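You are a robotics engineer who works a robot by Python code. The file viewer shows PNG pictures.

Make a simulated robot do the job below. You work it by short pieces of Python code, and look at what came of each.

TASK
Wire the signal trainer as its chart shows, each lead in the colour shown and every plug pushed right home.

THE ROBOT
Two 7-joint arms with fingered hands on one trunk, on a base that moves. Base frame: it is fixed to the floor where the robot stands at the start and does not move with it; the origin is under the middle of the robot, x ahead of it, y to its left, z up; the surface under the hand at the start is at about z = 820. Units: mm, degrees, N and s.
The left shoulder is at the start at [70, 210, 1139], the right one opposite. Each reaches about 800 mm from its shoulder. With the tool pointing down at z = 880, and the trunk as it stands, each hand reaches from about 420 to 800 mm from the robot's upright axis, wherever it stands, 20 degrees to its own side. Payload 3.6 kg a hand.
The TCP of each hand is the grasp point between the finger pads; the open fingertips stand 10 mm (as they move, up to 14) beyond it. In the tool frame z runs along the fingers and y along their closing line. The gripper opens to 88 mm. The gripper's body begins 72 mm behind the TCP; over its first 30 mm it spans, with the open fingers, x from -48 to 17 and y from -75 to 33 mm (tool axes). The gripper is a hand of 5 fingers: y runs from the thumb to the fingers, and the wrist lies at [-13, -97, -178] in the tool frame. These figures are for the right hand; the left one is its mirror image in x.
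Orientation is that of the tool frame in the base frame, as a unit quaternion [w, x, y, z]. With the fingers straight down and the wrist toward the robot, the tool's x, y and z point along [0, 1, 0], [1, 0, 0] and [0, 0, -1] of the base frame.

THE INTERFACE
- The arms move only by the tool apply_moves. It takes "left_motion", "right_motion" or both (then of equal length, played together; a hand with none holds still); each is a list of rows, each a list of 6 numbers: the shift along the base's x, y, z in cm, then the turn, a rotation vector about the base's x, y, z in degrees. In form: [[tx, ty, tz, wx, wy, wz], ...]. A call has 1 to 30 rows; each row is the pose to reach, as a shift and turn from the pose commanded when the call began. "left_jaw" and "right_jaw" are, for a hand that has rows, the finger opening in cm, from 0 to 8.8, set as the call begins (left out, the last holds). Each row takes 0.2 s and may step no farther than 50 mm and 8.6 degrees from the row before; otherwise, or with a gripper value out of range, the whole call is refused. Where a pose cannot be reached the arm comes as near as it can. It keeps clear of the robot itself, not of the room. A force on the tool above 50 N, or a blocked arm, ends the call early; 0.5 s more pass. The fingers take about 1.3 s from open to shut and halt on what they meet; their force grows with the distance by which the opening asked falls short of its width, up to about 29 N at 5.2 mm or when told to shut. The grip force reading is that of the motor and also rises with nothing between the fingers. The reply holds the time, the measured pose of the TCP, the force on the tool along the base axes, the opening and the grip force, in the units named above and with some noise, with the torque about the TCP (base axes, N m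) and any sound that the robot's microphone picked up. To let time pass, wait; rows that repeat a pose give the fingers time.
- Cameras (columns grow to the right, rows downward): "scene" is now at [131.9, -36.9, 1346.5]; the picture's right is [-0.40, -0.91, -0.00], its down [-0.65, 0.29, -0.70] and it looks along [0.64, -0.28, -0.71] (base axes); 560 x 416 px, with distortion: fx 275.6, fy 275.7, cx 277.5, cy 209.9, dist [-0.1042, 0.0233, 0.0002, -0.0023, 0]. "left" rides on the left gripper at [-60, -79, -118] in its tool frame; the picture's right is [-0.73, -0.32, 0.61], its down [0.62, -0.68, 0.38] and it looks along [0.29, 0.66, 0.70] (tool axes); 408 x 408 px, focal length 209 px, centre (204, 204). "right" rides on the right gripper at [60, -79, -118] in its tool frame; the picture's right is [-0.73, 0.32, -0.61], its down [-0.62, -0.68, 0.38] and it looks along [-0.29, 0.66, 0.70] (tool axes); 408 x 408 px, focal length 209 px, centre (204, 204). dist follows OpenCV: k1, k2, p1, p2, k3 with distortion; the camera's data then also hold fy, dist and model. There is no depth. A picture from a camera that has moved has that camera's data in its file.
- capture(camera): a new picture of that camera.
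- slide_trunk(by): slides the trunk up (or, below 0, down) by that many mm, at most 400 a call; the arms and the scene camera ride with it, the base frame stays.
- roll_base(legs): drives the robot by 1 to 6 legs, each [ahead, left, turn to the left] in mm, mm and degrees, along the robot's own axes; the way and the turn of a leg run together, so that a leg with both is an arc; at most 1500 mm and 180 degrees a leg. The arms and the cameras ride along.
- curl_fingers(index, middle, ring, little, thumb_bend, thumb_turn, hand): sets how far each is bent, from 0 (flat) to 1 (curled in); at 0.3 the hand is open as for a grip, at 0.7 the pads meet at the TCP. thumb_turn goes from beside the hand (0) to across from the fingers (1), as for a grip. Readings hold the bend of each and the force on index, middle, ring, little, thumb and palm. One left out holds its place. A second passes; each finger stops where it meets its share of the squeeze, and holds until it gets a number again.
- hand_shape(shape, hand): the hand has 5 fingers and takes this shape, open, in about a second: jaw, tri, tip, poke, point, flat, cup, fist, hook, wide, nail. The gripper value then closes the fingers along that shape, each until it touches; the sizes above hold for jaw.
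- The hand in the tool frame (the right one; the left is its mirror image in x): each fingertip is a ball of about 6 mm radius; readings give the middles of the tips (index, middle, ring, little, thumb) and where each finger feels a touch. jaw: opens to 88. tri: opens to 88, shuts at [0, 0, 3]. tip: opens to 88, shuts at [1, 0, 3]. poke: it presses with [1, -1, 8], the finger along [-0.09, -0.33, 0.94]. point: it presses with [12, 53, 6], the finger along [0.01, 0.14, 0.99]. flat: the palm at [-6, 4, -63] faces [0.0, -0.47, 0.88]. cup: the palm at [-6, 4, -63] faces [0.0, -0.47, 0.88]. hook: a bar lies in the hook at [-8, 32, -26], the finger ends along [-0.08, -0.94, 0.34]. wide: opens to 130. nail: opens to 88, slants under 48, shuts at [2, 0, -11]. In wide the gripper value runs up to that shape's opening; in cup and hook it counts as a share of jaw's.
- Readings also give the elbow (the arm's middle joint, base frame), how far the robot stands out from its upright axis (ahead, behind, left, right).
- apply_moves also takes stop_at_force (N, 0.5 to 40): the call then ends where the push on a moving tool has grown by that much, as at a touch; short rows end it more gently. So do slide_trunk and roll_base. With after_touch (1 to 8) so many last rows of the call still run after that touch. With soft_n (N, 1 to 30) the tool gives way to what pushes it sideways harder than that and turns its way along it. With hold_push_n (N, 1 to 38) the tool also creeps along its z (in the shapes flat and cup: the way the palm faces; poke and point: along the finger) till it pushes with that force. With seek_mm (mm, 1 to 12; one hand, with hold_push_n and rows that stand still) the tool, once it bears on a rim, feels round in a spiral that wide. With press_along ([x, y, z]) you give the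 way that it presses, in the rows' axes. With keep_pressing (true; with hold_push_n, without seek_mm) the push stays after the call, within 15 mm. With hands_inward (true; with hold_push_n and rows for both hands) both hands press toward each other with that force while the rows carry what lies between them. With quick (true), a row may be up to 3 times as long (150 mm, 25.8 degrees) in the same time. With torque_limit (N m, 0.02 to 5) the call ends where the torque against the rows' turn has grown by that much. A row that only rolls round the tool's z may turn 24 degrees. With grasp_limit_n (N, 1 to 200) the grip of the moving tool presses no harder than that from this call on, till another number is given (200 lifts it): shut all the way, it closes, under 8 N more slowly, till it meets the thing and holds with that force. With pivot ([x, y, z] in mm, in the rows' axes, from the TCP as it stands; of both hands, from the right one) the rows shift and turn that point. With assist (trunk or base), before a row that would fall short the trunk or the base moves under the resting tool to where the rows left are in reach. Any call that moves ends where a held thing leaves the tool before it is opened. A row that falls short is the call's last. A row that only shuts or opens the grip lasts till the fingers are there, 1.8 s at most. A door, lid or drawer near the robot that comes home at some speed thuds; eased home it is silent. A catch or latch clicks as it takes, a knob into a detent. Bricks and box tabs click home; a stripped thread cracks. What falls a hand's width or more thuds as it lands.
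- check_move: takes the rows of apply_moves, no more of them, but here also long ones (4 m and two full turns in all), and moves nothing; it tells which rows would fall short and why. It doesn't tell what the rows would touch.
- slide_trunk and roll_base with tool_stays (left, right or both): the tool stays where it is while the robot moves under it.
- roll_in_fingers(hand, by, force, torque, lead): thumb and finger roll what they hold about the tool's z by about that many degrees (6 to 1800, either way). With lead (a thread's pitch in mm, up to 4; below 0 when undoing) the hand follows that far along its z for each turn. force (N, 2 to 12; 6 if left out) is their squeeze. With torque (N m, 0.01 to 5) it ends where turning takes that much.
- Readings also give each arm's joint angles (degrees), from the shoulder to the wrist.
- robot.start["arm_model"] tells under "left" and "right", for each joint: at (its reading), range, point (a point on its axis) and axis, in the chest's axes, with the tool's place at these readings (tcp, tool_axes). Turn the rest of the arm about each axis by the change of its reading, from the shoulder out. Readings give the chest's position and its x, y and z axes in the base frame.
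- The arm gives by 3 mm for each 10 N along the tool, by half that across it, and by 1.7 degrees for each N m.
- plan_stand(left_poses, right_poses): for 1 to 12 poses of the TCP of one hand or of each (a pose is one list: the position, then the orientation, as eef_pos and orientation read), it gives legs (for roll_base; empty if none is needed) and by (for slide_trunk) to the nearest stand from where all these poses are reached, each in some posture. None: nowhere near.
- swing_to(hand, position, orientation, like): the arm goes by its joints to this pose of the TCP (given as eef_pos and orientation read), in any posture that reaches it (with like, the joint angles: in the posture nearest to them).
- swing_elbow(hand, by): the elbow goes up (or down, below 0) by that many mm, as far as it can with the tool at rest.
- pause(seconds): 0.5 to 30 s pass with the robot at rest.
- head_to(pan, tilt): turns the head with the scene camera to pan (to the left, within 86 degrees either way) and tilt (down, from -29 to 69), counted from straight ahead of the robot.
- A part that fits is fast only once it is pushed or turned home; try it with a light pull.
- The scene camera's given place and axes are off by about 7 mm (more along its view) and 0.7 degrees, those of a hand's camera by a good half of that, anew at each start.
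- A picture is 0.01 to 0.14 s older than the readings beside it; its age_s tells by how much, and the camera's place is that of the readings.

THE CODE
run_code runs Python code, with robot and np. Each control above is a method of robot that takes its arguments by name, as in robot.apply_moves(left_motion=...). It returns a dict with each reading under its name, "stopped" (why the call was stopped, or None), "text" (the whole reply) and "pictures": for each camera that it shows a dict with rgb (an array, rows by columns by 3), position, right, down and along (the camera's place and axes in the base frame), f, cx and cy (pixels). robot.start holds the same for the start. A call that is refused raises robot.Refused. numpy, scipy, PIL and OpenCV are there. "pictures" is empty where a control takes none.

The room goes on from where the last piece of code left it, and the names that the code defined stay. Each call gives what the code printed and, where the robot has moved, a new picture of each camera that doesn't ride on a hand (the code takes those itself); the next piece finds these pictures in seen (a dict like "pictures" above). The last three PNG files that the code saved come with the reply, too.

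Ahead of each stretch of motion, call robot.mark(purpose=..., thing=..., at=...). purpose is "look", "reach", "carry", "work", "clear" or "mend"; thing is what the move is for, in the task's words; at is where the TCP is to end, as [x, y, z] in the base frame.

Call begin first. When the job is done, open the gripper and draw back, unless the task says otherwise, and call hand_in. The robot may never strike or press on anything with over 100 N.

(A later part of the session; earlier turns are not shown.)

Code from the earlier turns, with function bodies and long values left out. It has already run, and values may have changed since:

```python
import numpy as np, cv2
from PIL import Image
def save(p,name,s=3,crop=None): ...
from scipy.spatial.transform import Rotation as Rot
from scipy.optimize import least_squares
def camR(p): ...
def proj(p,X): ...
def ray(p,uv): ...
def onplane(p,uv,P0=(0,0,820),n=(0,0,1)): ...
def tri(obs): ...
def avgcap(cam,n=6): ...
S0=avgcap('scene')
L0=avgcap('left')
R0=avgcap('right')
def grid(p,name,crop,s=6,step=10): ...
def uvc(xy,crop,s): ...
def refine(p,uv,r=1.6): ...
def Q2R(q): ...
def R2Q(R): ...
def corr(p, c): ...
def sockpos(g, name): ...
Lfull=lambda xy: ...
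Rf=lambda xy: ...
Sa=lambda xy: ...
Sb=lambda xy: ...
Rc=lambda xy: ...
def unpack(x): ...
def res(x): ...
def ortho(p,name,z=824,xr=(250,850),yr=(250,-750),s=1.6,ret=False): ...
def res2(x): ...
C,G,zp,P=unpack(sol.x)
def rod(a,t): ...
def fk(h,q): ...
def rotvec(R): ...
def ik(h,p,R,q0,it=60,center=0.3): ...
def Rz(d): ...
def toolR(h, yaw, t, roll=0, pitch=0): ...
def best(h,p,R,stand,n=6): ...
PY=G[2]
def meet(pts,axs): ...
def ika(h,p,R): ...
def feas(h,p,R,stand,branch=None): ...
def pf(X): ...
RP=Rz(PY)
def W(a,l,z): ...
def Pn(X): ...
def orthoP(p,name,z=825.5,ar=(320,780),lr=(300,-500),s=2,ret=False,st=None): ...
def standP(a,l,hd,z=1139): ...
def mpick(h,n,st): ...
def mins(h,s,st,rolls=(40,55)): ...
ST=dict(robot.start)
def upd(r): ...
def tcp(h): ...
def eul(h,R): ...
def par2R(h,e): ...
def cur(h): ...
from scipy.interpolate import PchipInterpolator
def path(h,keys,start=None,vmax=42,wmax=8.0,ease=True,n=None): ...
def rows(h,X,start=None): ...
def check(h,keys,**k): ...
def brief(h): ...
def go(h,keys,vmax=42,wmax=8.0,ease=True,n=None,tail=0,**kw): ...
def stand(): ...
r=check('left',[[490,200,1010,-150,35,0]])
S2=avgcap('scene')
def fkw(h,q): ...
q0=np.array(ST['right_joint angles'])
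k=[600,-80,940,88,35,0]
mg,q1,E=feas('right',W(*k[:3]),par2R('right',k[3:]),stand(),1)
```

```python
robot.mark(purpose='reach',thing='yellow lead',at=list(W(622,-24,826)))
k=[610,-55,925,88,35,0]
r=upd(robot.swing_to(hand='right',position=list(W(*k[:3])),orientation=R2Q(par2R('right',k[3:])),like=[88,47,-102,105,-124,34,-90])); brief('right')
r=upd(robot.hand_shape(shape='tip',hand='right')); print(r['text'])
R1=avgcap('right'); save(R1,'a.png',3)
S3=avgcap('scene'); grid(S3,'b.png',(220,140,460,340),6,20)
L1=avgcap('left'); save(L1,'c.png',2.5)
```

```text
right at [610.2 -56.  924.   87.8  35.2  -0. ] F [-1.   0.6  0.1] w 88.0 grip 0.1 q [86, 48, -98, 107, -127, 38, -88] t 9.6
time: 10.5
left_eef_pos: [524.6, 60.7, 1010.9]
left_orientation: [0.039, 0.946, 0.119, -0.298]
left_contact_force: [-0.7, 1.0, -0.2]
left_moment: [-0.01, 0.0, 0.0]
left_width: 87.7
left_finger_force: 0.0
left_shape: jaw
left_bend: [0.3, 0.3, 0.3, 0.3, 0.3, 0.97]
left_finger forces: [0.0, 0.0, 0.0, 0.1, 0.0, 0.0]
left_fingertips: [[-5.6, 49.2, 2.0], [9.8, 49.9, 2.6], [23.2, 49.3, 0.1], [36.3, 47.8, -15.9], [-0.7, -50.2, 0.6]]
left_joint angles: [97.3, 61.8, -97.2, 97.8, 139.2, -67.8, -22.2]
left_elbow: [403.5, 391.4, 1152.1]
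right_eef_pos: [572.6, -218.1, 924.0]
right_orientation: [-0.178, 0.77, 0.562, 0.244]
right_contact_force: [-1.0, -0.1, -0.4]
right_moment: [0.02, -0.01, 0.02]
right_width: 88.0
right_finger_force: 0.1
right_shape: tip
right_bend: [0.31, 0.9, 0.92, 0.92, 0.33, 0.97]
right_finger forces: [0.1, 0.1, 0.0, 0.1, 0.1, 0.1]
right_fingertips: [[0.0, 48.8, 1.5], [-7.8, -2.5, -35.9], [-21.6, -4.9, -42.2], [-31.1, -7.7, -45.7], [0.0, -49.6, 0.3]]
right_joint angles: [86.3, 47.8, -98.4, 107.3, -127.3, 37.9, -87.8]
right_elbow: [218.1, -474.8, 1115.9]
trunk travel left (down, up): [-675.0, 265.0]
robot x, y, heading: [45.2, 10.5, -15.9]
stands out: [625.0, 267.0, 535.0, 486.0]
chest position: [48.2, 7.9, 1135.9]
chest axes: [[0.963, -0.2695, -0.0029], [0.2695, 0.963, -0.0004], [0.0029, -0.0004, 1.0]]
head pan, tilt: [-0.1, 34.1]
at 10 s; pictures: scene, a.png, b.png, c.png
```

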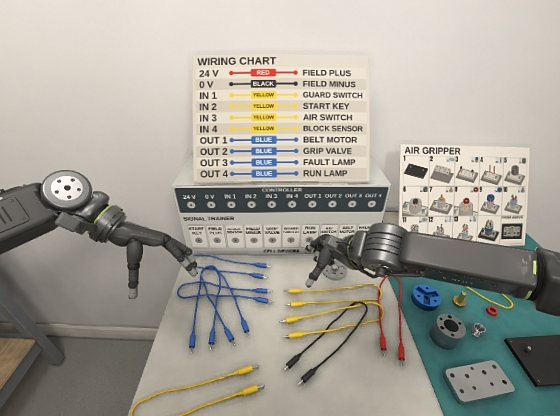

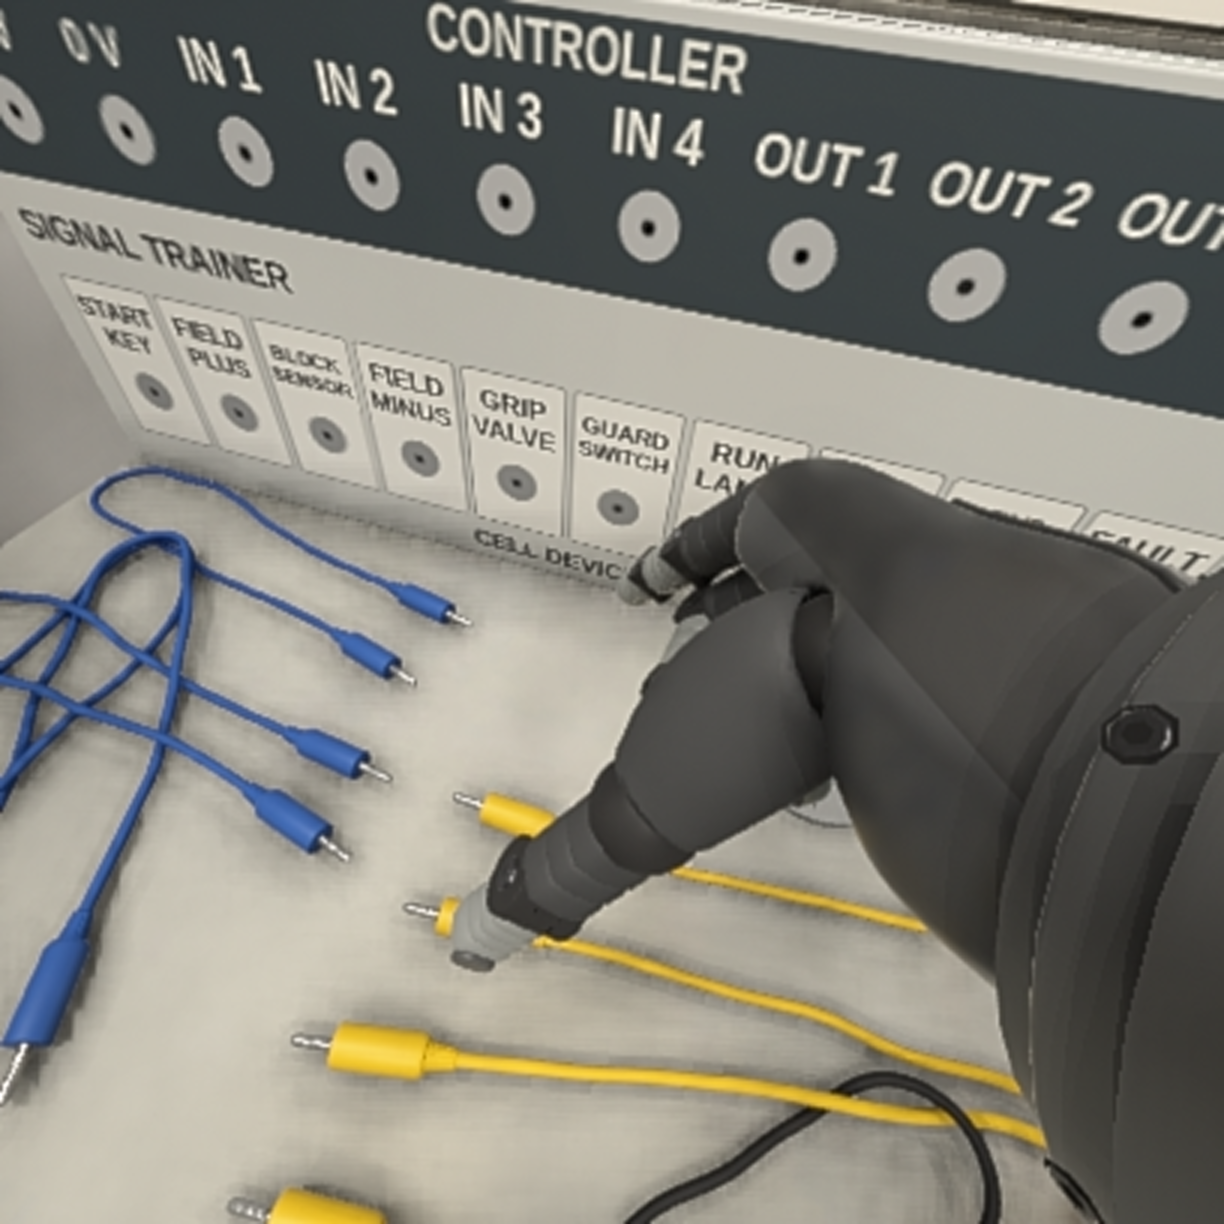

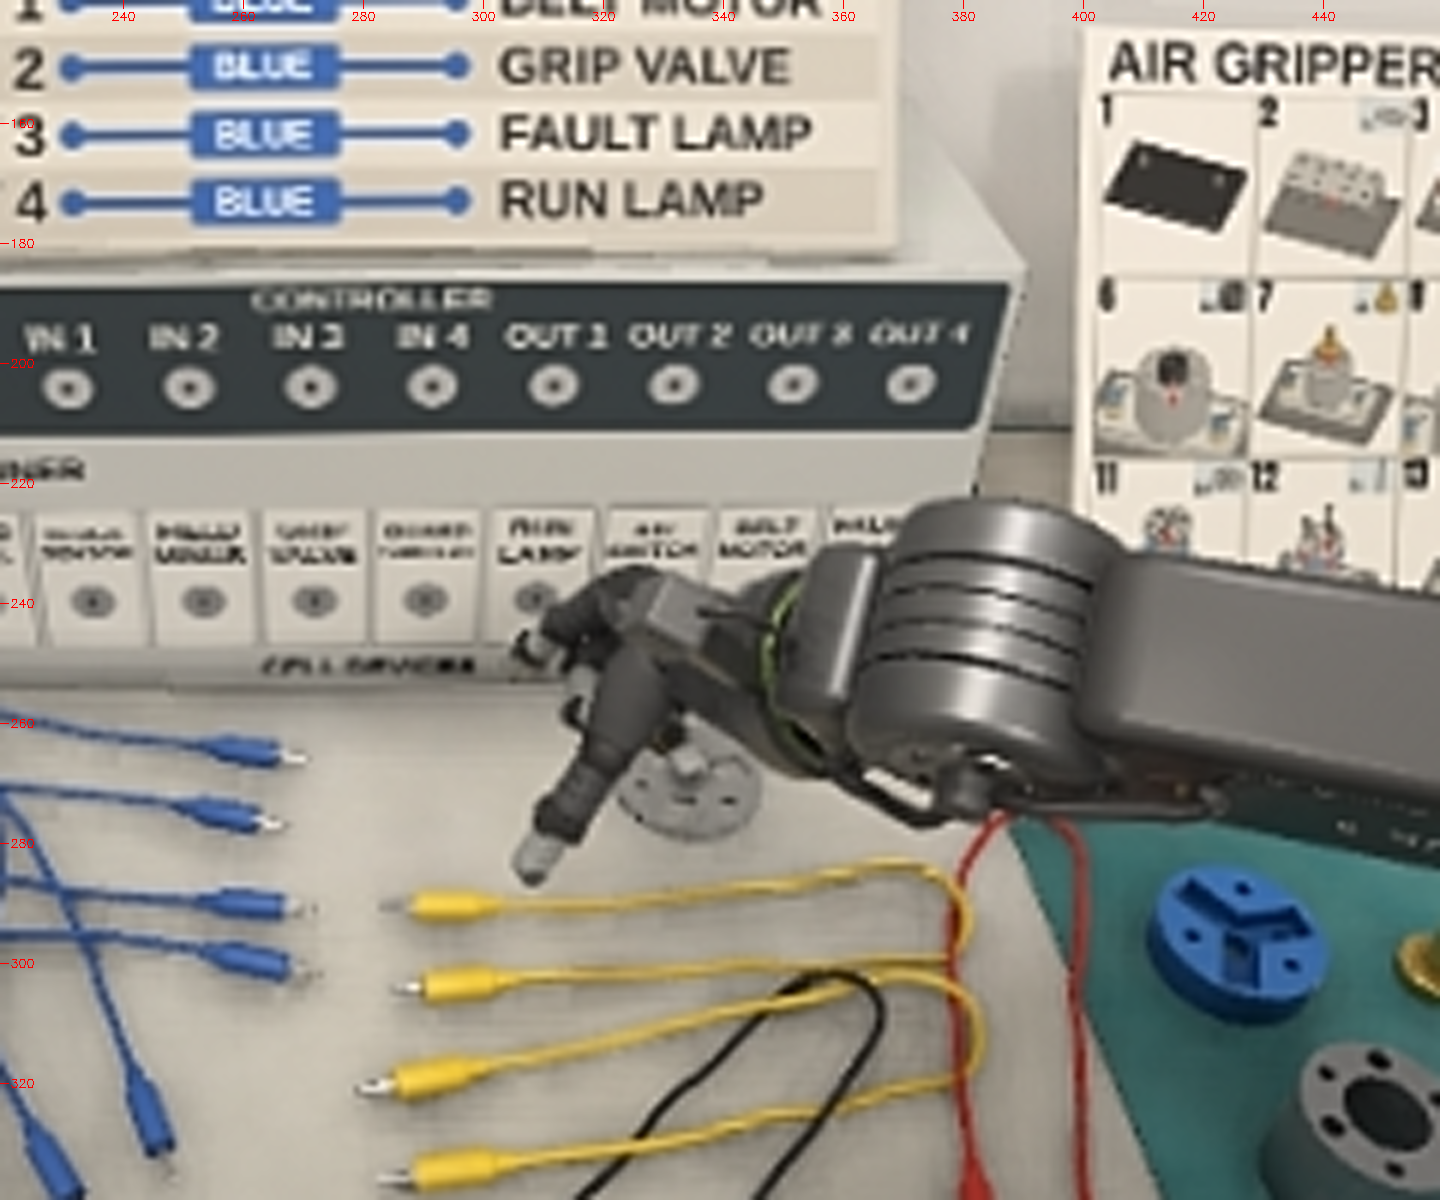

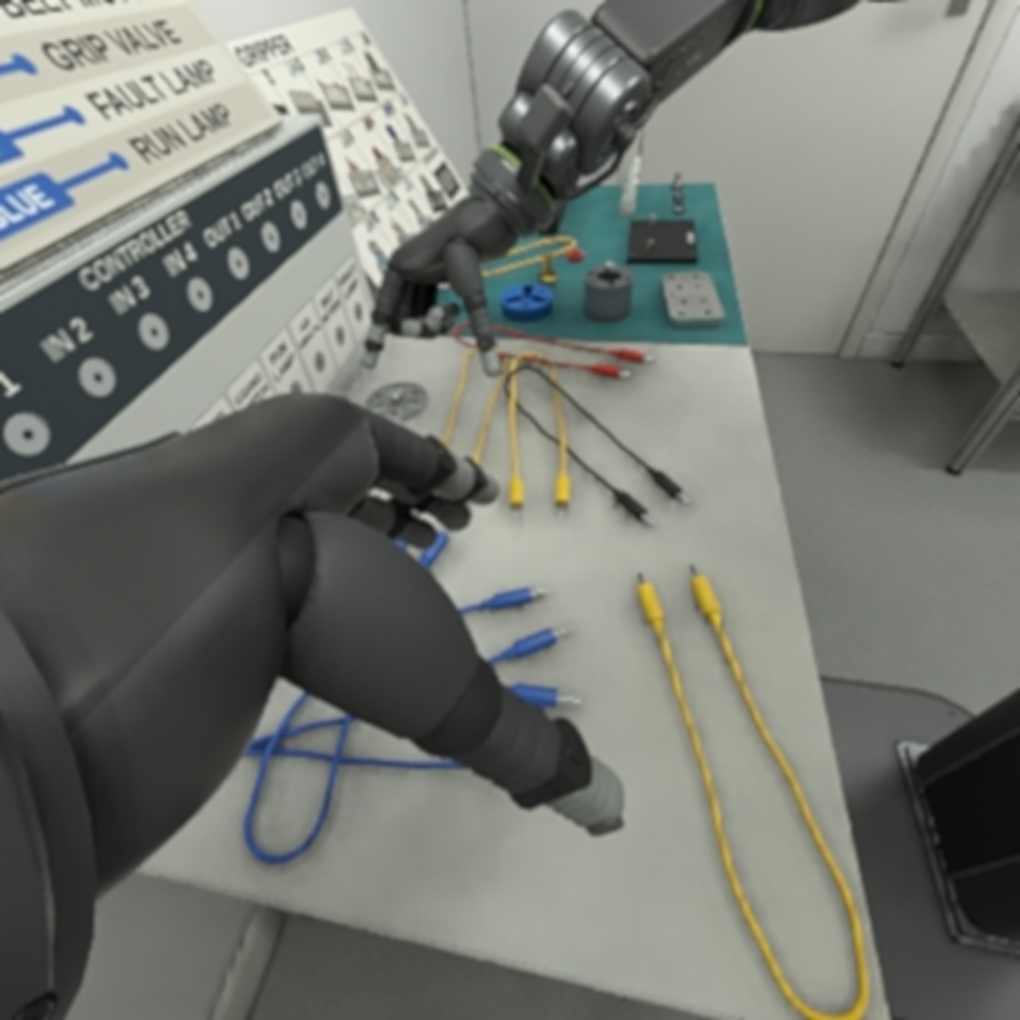

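```python
CN={'scene':'S','left':'L','right':'R'}
LV=RP[:,1]
NAMES=[r+str(i) for r in 'UL' for i in range(10)]
def panel_patch(p,X,half=16,s=5):
    t=(np.arange(2*half*s+1))/s-half; U,V=np.meshgrid(t,t)
    Pw=X+(-U.ravel())[:,None]*LV+(-V.ravel())[:,None]*np.array([0,0,1.])
    uv=proj(p,Pw).astype(np.float32).reshape(*U.shape,2)
    return cv2.remap(p['rgb'],uv[...,0],uv[...,1],cv2.INTER_CUBIC),uv
def templ(row,s=5):
    rr={'U':10.0,'L':7.6}[row]; h=int((rr+2.5)*s); y,x=np.mgrid[-h:h+1,-h:h+1]; r=np.hypot(x,y)/s
    T=np.where(r<1.9,20,np.where(r<rr,190 if row=='U' else 125,55 if row=='U' else 205)).astype(np.float32)
    return cv2.GaussianBlur(T,(0,0),3)
TT={r:templ(r) for r in 'UL'}
def detect(p,pc,half=19,thr=.8,skip=()):
    out={}
    for n in NAMES:
        if n in skip: continue
        X=sockpos(G,n)
        if (X-pc['position'])@np.array(pc['along'])<20: continue
        uv=proj(pc,[X+a*11*LV+b*np.array([0,0,11]) for a in(-1,1) for b in(-1,1)]); H,Wd=p['rgb'].shape[:2]
        if uv.min()<1 or uv[:,0].max()>Wd-2 or uv[:,1].max()>H-2: continue
        im,m=panel_patch(pc,X,half); g=cv2.cvtColor(im,cv2.COLOR_RGB2GRAY).astype(np.float32)
        c=cv2.matchTemplate(g,TT[n[0]],cv2.TM_CCOEFF_NORMED); i,j=np.unravel_index(c.argmax(),c.shape)
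        if c[i,j]<thr or min(i,j)<1 or max(i,j)>len(c)-2: continue
        di=.5*(c[i-1,j]-c[i+1,j])/(c[i-1,j]-2*c[i,j]+c[i+1,j]); dj=.5*(c[i,j-1]-c[i,j+1])/(c[i,j-1]-2*c[i,j]+c[i,j+1])
        k=(len(c)-1)/2; Xs=X-(j+dj-k)/5*LV-(i+di-k)/5*np.array([0,0,1.])
        out[n]=(proj(pc,Xs)[0],float(c[i,j]))
    return out
FR=[]; STAND=1
def addframe(p,cam,st=None,**k):
    d=detect(p,corr(p,C[cam]),**k); q={a:b for a,b in p.items() if a!='rgb'}
    if len(d)>=2: FR.append(dict(p=q,cam=cam,st=STAND if st is None else st,d=d))
    return {n:round(v[1],2) for n,v in d.items()}
for p,c,s in((S0,'S',0),(L0,'L',0),(R0,'R',0),(S2,'S',1),(S3,'S',1),(R1,'R',1),(L1,'L',1)): print(c,addframe(p,c,s))
pc=corr(R1,C['R']); im=np.vstack([np.hstack([panel_patch(pc,sockpos(G,r+str(i)),19,8)[0] for i in range(2,6)]) for r in 'UL']); Image.fromarray(im).save('a.png')
```

```text
S {'U1': 0.96, 'U2': 0.96, 'U3': 0.96, 'U4': 0.96, 'U5': 0.96, 'U6': 0.96, 'U7': 0.96, 'U8': 0.97, 'U9': 0.95, 'L1': 0.82, 'L2': 0.82, 'L3': 0.81, 'L4': 0.81, 'L5': 0.83, 'L6': 0.84, 'L7': 0.85, 'L8': 0.84, 'L9': 0.8}
L {'U0': 0.91, 'U1': 0.92, 'U2': 0.93, 'U3': 0.93, 'U4': 0.94, 'U5': 0.94, 'U6': 0.95, 'U7': 0.95, 'U8': 0.96, 'L0': 0.91, 'L1': 0.91, 'L2': 0.91, 'L3': 0.9, 'L4': 0.9, 'L5': 0.89, 'L6': 0.89, 'L7': 0.88, 'L8': 0.88}
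R {'U1': 0.95, 'U2': 0.96, 'U3': 0.96, 'U4': 0.96, 'U5': 0.96, 'U6': 0.96, 'U7': 0.96, 'U8': 0.96, 'U9': 0.95, 'L0': 0.88, 'L1': 0.88, 'L2': 0.88, 'L3': 0.88, 'L4': 0.82, 'L5': 0.84, 'L6': 0.83, 'L7': 0.84, 'L8': 0.85, 'L9': 0.84}
S {'U0': 0.96, 'U1': 0.96, 'U2': 0.96, 'U3': 0.96, 'U4': 0.96, 'U5': 0.96, 'U6': 0.96, 'U7': 0.96, 'U8': 0.96, 'U9': 0.97, 'L0': 0.82, 'L1': 0.81, 'L2': 0.82, 'L3': 0.83, 'L4': 0.84, 'L5': 0.85, 'L6': 0.84, 'L7': 0.83, 'L8': 0.82, 'L9': 0.82}
S {'U0': 0.96, 'U1': 0.96, 'U2': 0.96, 'U3': 0.96, 'U4': 0.96, 'U5': 0.96, 'U6': 0.97, 'U7': 0.96, 'U8': 0.96, 'U9': 0.96, 'L0': 0.84, 'L1': 0.84, 'L2': 0.84, 'L3': 0.84, 'L4': 0.83, 'L5': 0.83}
R {'U1': 0.98, 'U2': 0.98, 'U3': 0.98, 'U4': 0.98, 'U5': 0.98, 'U6': 0.98, 'U7': 0.98, 'U8': 0.98}
L {'U3': 0.97, 'U4': 0.96, 'U5': 0.95, 'U6': 0.93, 'U7': 0.92, 'U8': 0.9, 'U9': 0.88, 'L7': 0.91, 'L8': 0.91, 'L9': 0.91}
at 10 s; pictures: a.png
```

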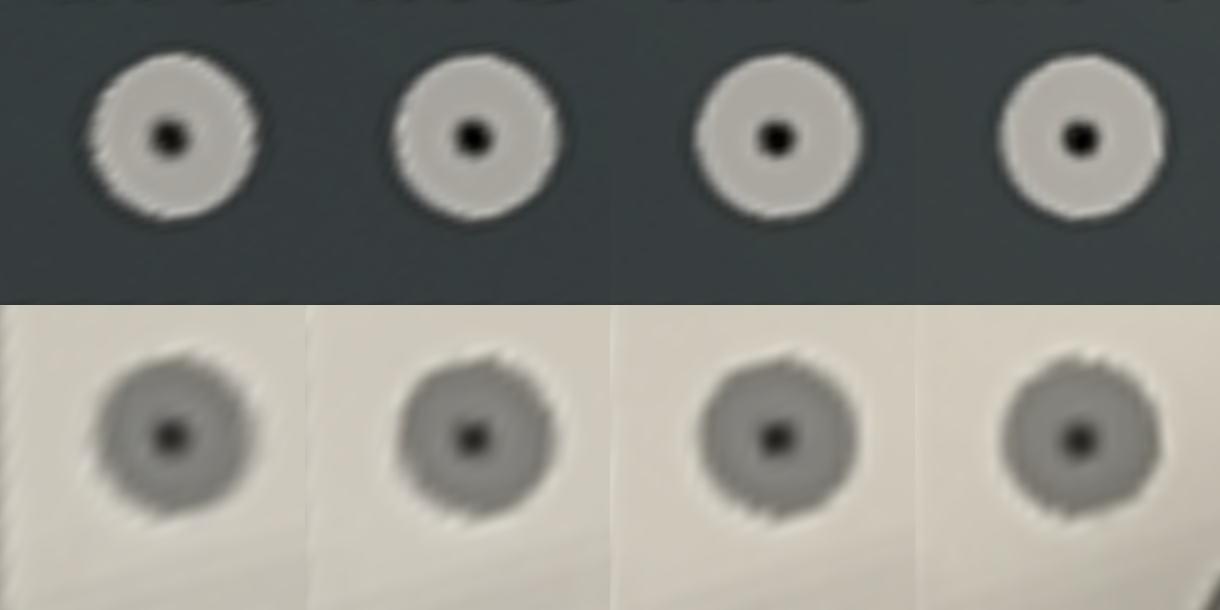

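```python
def templ(row,s=5):
    rr=10.1; h=int((rr+2.5)*s); y,x=np.mgrid[-h:h+1,-h:h+1]; r=np.hypot(x,y)/s
    T=np.where(r<2,20,np.where(r<rr,170 if row=='U' else 125,55 if row=='U' else 205)).astype(np.float32)
    return cv2.GaussianBlur(T,(0,0),3)
TT={r:templ(r) for r in 'UL'}
FR=[]
for p,c,s in((S0,'S',0),(L0,'L',0),(R0,'R',0),(S2,'S',1),(S3,'S',1),(R1,'R',1),(L1,'L',1)): print(c,addframe(p,c,s,thr=.88))
SO={}
def sockall(g):
    a=np.radians(g[2]); r=np.array([np.sin(a),-np.cos(a),0]); i=np.arange(10)-4.5
    return np.r_[np.array([g[0],g[1],g[4]])+np.outer(i*g[3],r),np.array([g[0],g[1],g[5]])+np.outer(i*g[3],r)]
IDX={n:i for i,n in enumerate(NAMES)}
def ba(verbose=True):
    global C,G,SO
    sts=sorted({f['st'] for f in FR}-{STAND})
    def un(x): return {'S':x[0:6],'L':x[6:12],'R':x[12:18]},x[18:24],dict(zip(sts,x[24:24+3*len(sts)].reshape(-1,3)))
    # each frame: residuals whitened for a small random error of the reported camera pose
    def raw(f,c,g,so):
        g=g.copy()
        if f['st'] in so: g[:3]+=so[f['st']]
        return (proj(corr(f['p'],c),sockall(g)[[IDX[n] for n in f['d']]])-np.array([v[0] for v in f['d'].values()])).ravel()
    for f in FR:
        if 'Wh' not in f:
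            c=C[f['cam']]; r0=raw(f,c,G,{}); sg=[.4]*3+[.08]*3 if f['cam']!='S' else [1.]*3+[.2]*3
            J=np.array([(raw(f,c+np.eye(6)[i]*sg[i],G,{})-r0) for i in range(6)]).T
            f['Wh']=np.linalg.inv(np.linalg.cholesky(J@J.T+.13**2*np.eye(len(r0))))
    def rs(x):
        c,g,so=un(x)
        return np.concatenate([f['Wh']@raw(f,c[f['cam']],g,so) for f in FR]+[c['S']/[4,4,6,.45,.45,.45],c['L']/[2.5,2.5,3,.27,.27,.27],c['R']/[2.5,2.5,3,.27,.27,.27]]+[v/[3,3,.3] for v in so.values()])
    x0=np.r_[C['S'],C['L'],C['R'],G,np.concatenate([SO.get(s,np.zeros(3)) for s in sts]) if sts else []]
    s=least_squares(rs,x0,loss='soft_l1',f_scale=2); C,G,SO=un(s.x)
    if verbose:
        sd=np.sqrt(np.diag(np.linalg.inv(s.jac.T@s.jac)))
        print('C',C); print('G',G,'P',Pn(sockpos(G,'L5')),'sd',sd[18:24],'sdR',sd[12:18],'SO',SO)
        print('rms',[(f['cam'],round(float(np.sqrt(np.mean(raw(f,C[f['cam']],G,SO)**2))),2)) for f in FR][-10:])
ba()
```

```text
S {'U1': 0.97, 'U2': 0.97, 'U3': 0.97, 'U4': 0.97, 'U5': 0.96, 'U6': 0.97, 'U7': 0.96, 'U8': 0.97, 'U9': 0.96, 'L1': 0.97, 'L2': 0.97, 'L3': 0.97, 'L4': 0.97, 'L5': 0.97, 'L6': 0.96, 'L7': 0.95, 'L8': 0.96, 'L9': 0.96}
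L {'U0': 0.91, 'U1': 0.92, 'U2': 0.93, 'U3': 0.93, 'U4': 0.94, 'U5': 0.94, 'U6': 0.95, 'U7': 0.96, 'U8': 0.96, 'L0': 0.91, 'L1': 0.91, 'L2': 0.92, 'L3': 0.92, 'L4': 0.93, 'L5': 0.93, 'L6': 0.94, 'L7': 0.94, 'L8': 0.95}
R {'U1': 0.95, 'U2': 0.96, 'U3': 0.96, 'U4': 0.97, 'U5': 0.97, 'U6': 0.97, 'U7': 0.96, 'U8': 0.97, 'U9': 0.95, 'L0': 0.95, 'L1': 0.95, 'L2': 0.94, 'L3': 0.94, 'L4': 0.96, 'L5': 0.96, 'L6': 0.95, 'L7': 0.96, 'L8': 0.96, 'L9': 0.96}
S {'U0': 0.96, 'U1': 0.96, 'U2': 0.97, 'U3': 0.97, 'U4': 0.96, 'U5': 0.96, 'U6': 0.96, 'U7': 0.96, 'U8': 0.96, 'U9': 0.97, 'L0': 0.96, 'L1': 0.96, 'L2': 0.96, 'L3': 0.96, 'L4': 0.96, 'L5': 0.96, 'L6': 0.96, 'L7': 0.96, 'L8': 0.96, 'L9': 0.96}
S {'U0': 0.96, 'U1': 0.96, 'U2': 0.96, 'U3': 0.97, 'U4': 0.96, 'U5': 0.97, 'U6': 0.97, 'U7': 0.96, 'U8': 0.96, 'U9': 0.96, 'L0': 0.96, 'L1': 0.96, 'L2': 0.96, 'L3': 0.96, 'L4': 0.96, 'L5': 0.95}
R {'U1': 0.99, 'U2': 0.99, 'U3': 0.99, 'U4': 0.99, 'U5': 0.99, 'U6': 0.99, 'U7': 0.99, 'U8': 0.99, 'L0': 0.98, 'L1': 0.98, 'L2': 0.99, 'L3': 0.99, 'L4': 0.99, 'L5': 0.98}
L {'U3': 0.98, 'U4': 0.96, 'U5': 0.95, 'U6': 0.94, 'U7': 0.92, 'U8': 0.9, 'U9': 0.88, 'L7': 0.91, 'L8': 0.91, 'L9': 0.91}
C {'S': array([ 6.38,  3.9 , -4.47, -0.08,  0.18,  0.29]), 'L': array([ 0.13, -0.69,  2.47, -0.27,  0.55,  0.04]), 'R': array([ 2.29,  3.64, -2.95,  0.04,  0.18, -0.11])}
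G [ 723.2  -202.64  -15.6    49.81  990.38  875.8 ] P [751.05 -25.77 875.8 ] sd [1.39 1.57 0.13 0.21 1.43 1.76] sdR [1.57 1.36 0.98 0.09 0.09 0.1 ] SO {0: array([ 0.2 , -0.36, -0.01])}
rms [('S', 0.14), ('L', 0.25), ('R', 0.25), ('S', 0.11), ('S', 0.12), ('R', 0.2), ('L', 0.3)]
at 10 s; pictures: none, as the robot has not moved
```

```python
pc=corr(R1,C['R'])
orthoP(pc,'a.png',826,(490,640),(100,-70),8)
orthoP(corr(S3,C['S']),'b.png',826,(490,640),(100,-70),8)
orthoP(corr(L1,C['L']),'c.png',826,(490,640),(100,-70),8)
print(Pn(pc['position']))
```

```text
[ 526.51  -75.49 1054.6 ]
at 10 s; pictures: a.png, b.png, c.png
```

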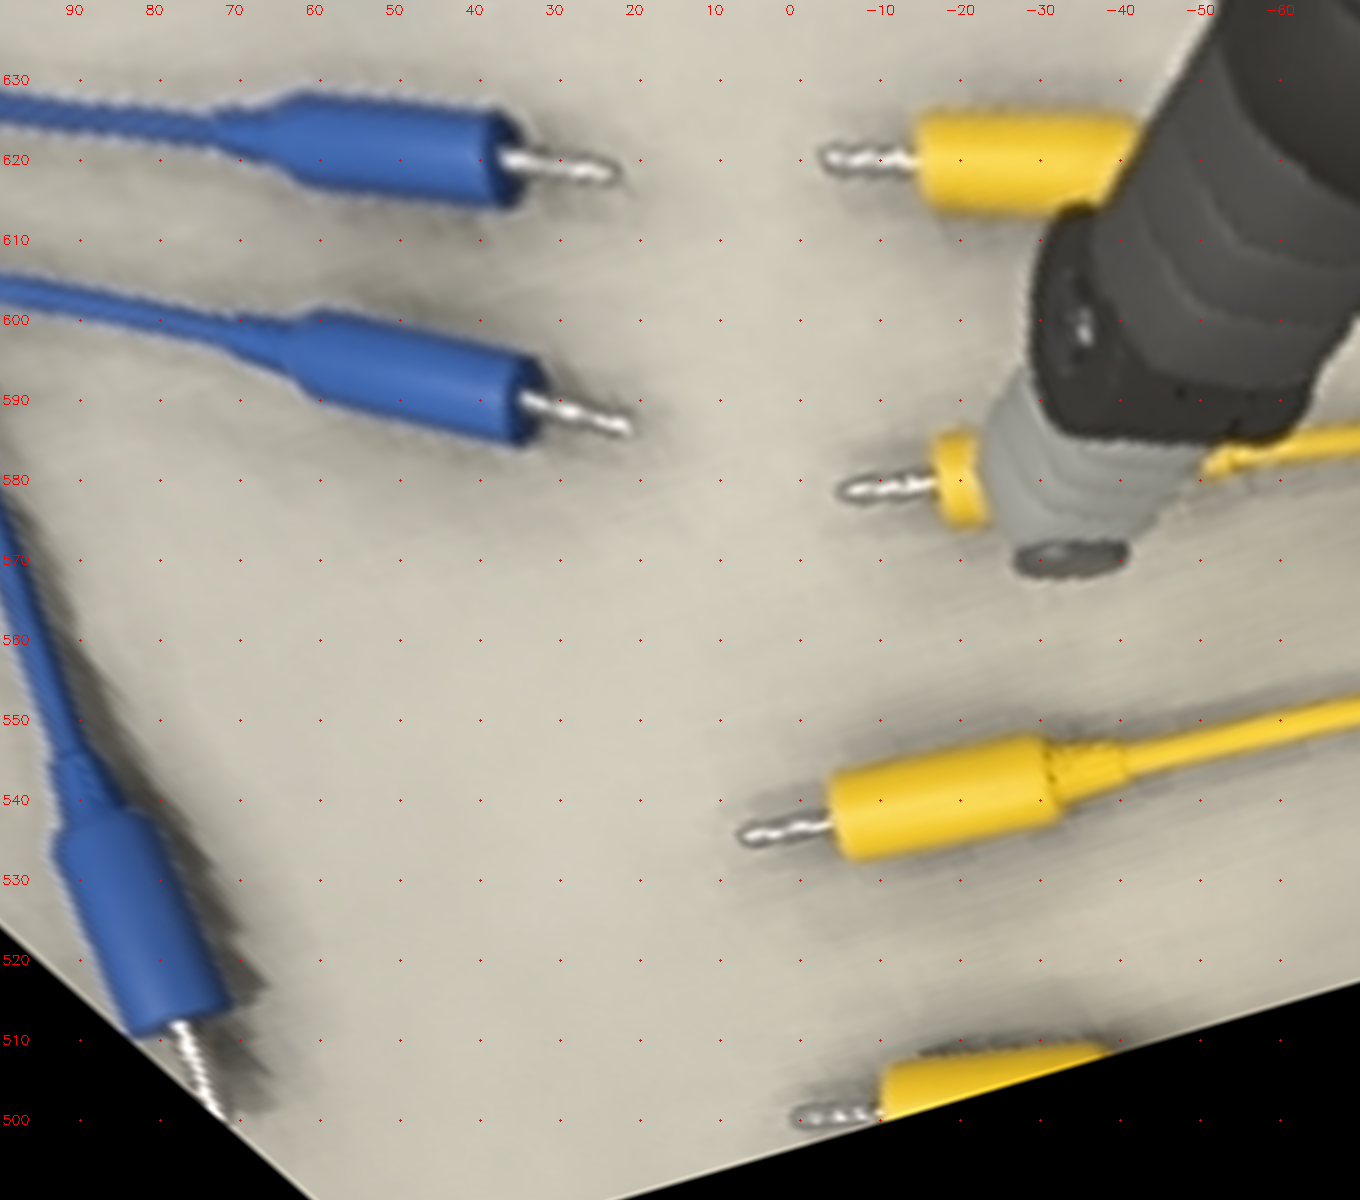

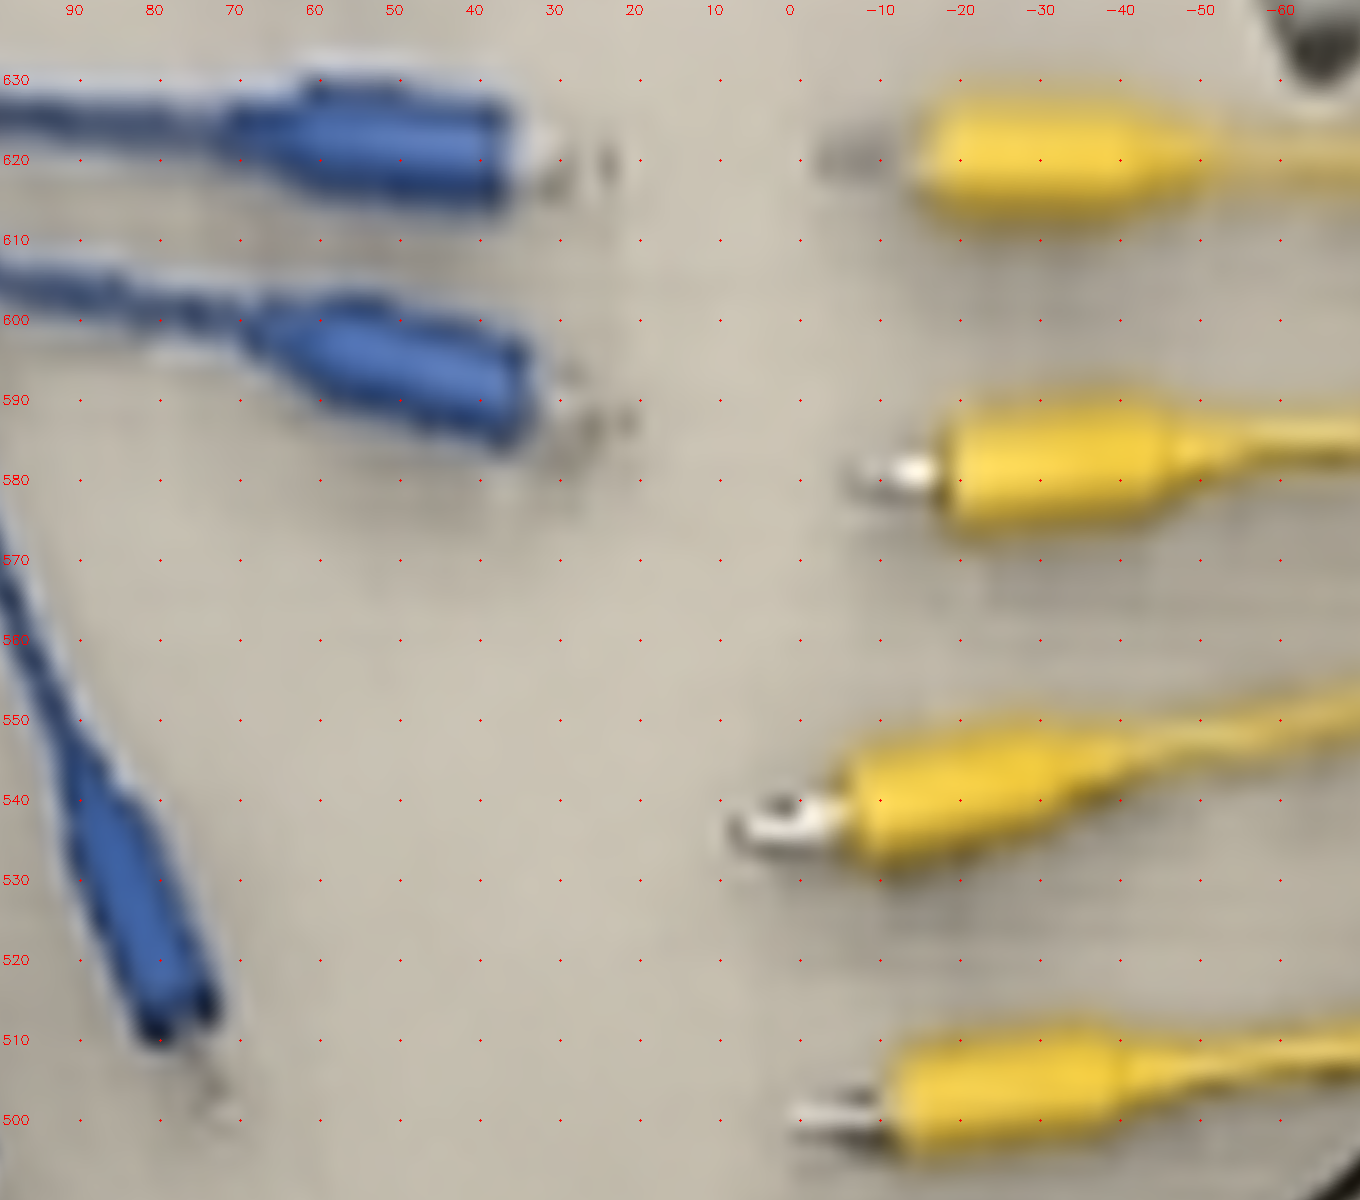

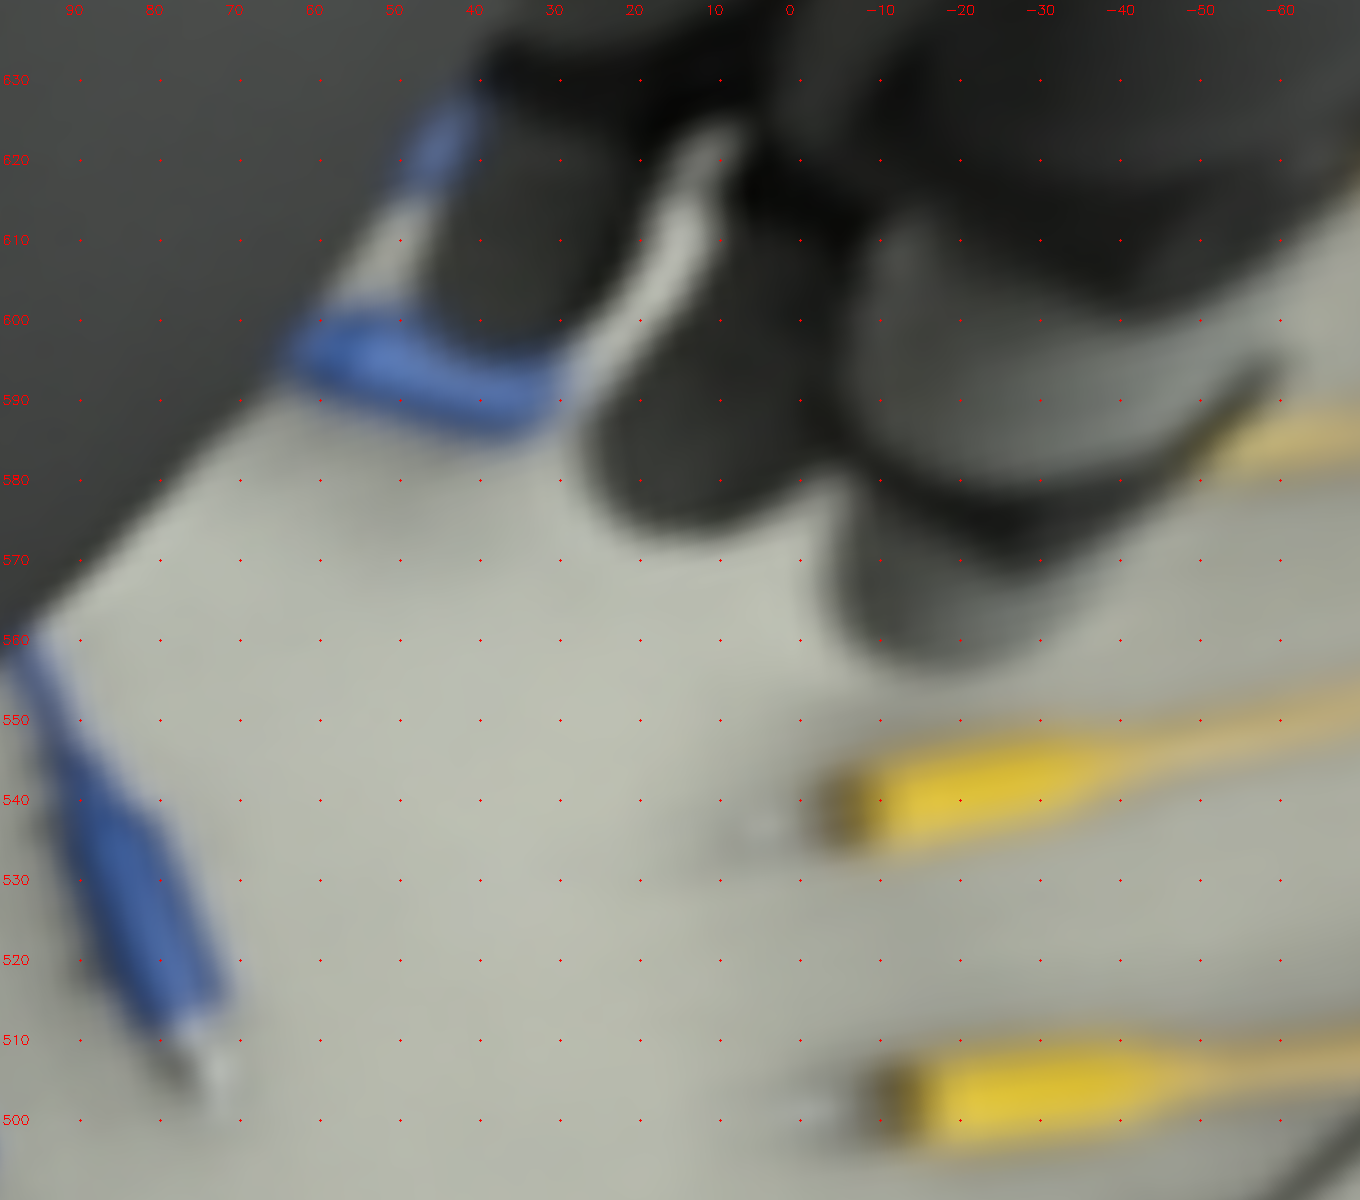

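```python
TILT=35
def grasp_pose(h,F,yaw,back=16,pin=(0,0,3.),t=None):
    # TCP (panel axes) so that the pinch lies 'back' mm behind the plug's front face F
    t=TILT if t is None else t
    d=np.array([np.cos(np.radians(yaw)),np.sin(np.radians(yaw)),0]); R=RP.T@par2R(h,[yaw,t,0])
    return np.r_[np.array(F)-back*d-R@np.array(pin),yaw,t,0]
g=grasp_pose('right',[620,-15.3,826.5],89.5); print(g)
robot.mark(purpose='reach',thing='yellow lead',at=list(W(*g[:3])))
r=go('right',[g+[0,0,22,0,0,0]],jaw=2.6,vmax=20,tail=2); print(ST['right_fingertips'])
R2=avgcap('right'); print(addframe(R2,'R',thr=.93)); ba()
pc=corr(R2,C['R'])
save(R2,'a.png',3)
orthoP(pc,'b.png',826.5,(570,680),(30,-80),8)
L2=avgcap('left'); grid(L2,'c.png',(150,100,260,220),8)
```

```text
[619.85 -33.02 828.96  89.5   35.     0.  ]
right at [619.  -31.5 851.9  89.7  34.9  -0.1] F [ 0.2 -1.  -0.1] w 27.3 grip 0.1 q [77, 41, -99, 99, -137, 32, -86] t 12.5
[[1.4, 18.9, 2.6], [-7.1, -2.3, -41.0], [-20.7, -5.8, -46.1], [-30.0, -7.4, -51.8], [0.0, -18.7, 2.1]]
{'L0': 0.99, 'L1': 0.99, 'L2': 0.99, 'L3': 0.99, 'L4': 0.99, 'L5': 0.99, 'L6': 0.99, 'L7': 1.0, 'L8': 0.98}
C {'S': array([ 6.26,  3.83, -3.85, -0.08,  0.18,  0.28]), 'L': array([ 0.22, -0.95,  2.59, -0.28,  0.55,  0.04]), 'R': array([ 2.1 ,  3.31, -2.83,  0.05,  0.17, -0.14])}
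G [ 722.71 -202.24  -15.6    49.71  990.85  876.51] P [750.47 -25.47 876.51] sd [1.28 1.5  0.13 0.17 1.31 1.54] sdR [1.48 1.32 0.96 0.09 0.09 0.1 ] SO {0: array([ 0.12, -0.57,  0.01])}
rms [('S', 0.18), ('L', 0.28), ('R', 0.27), ('S', 0.12), ('S', 0.12), ('R', 0.33), ('L', 0.35), ('R', 0.14)]
at 13 s; pictures: scene, a.png, b.png, c.png
```

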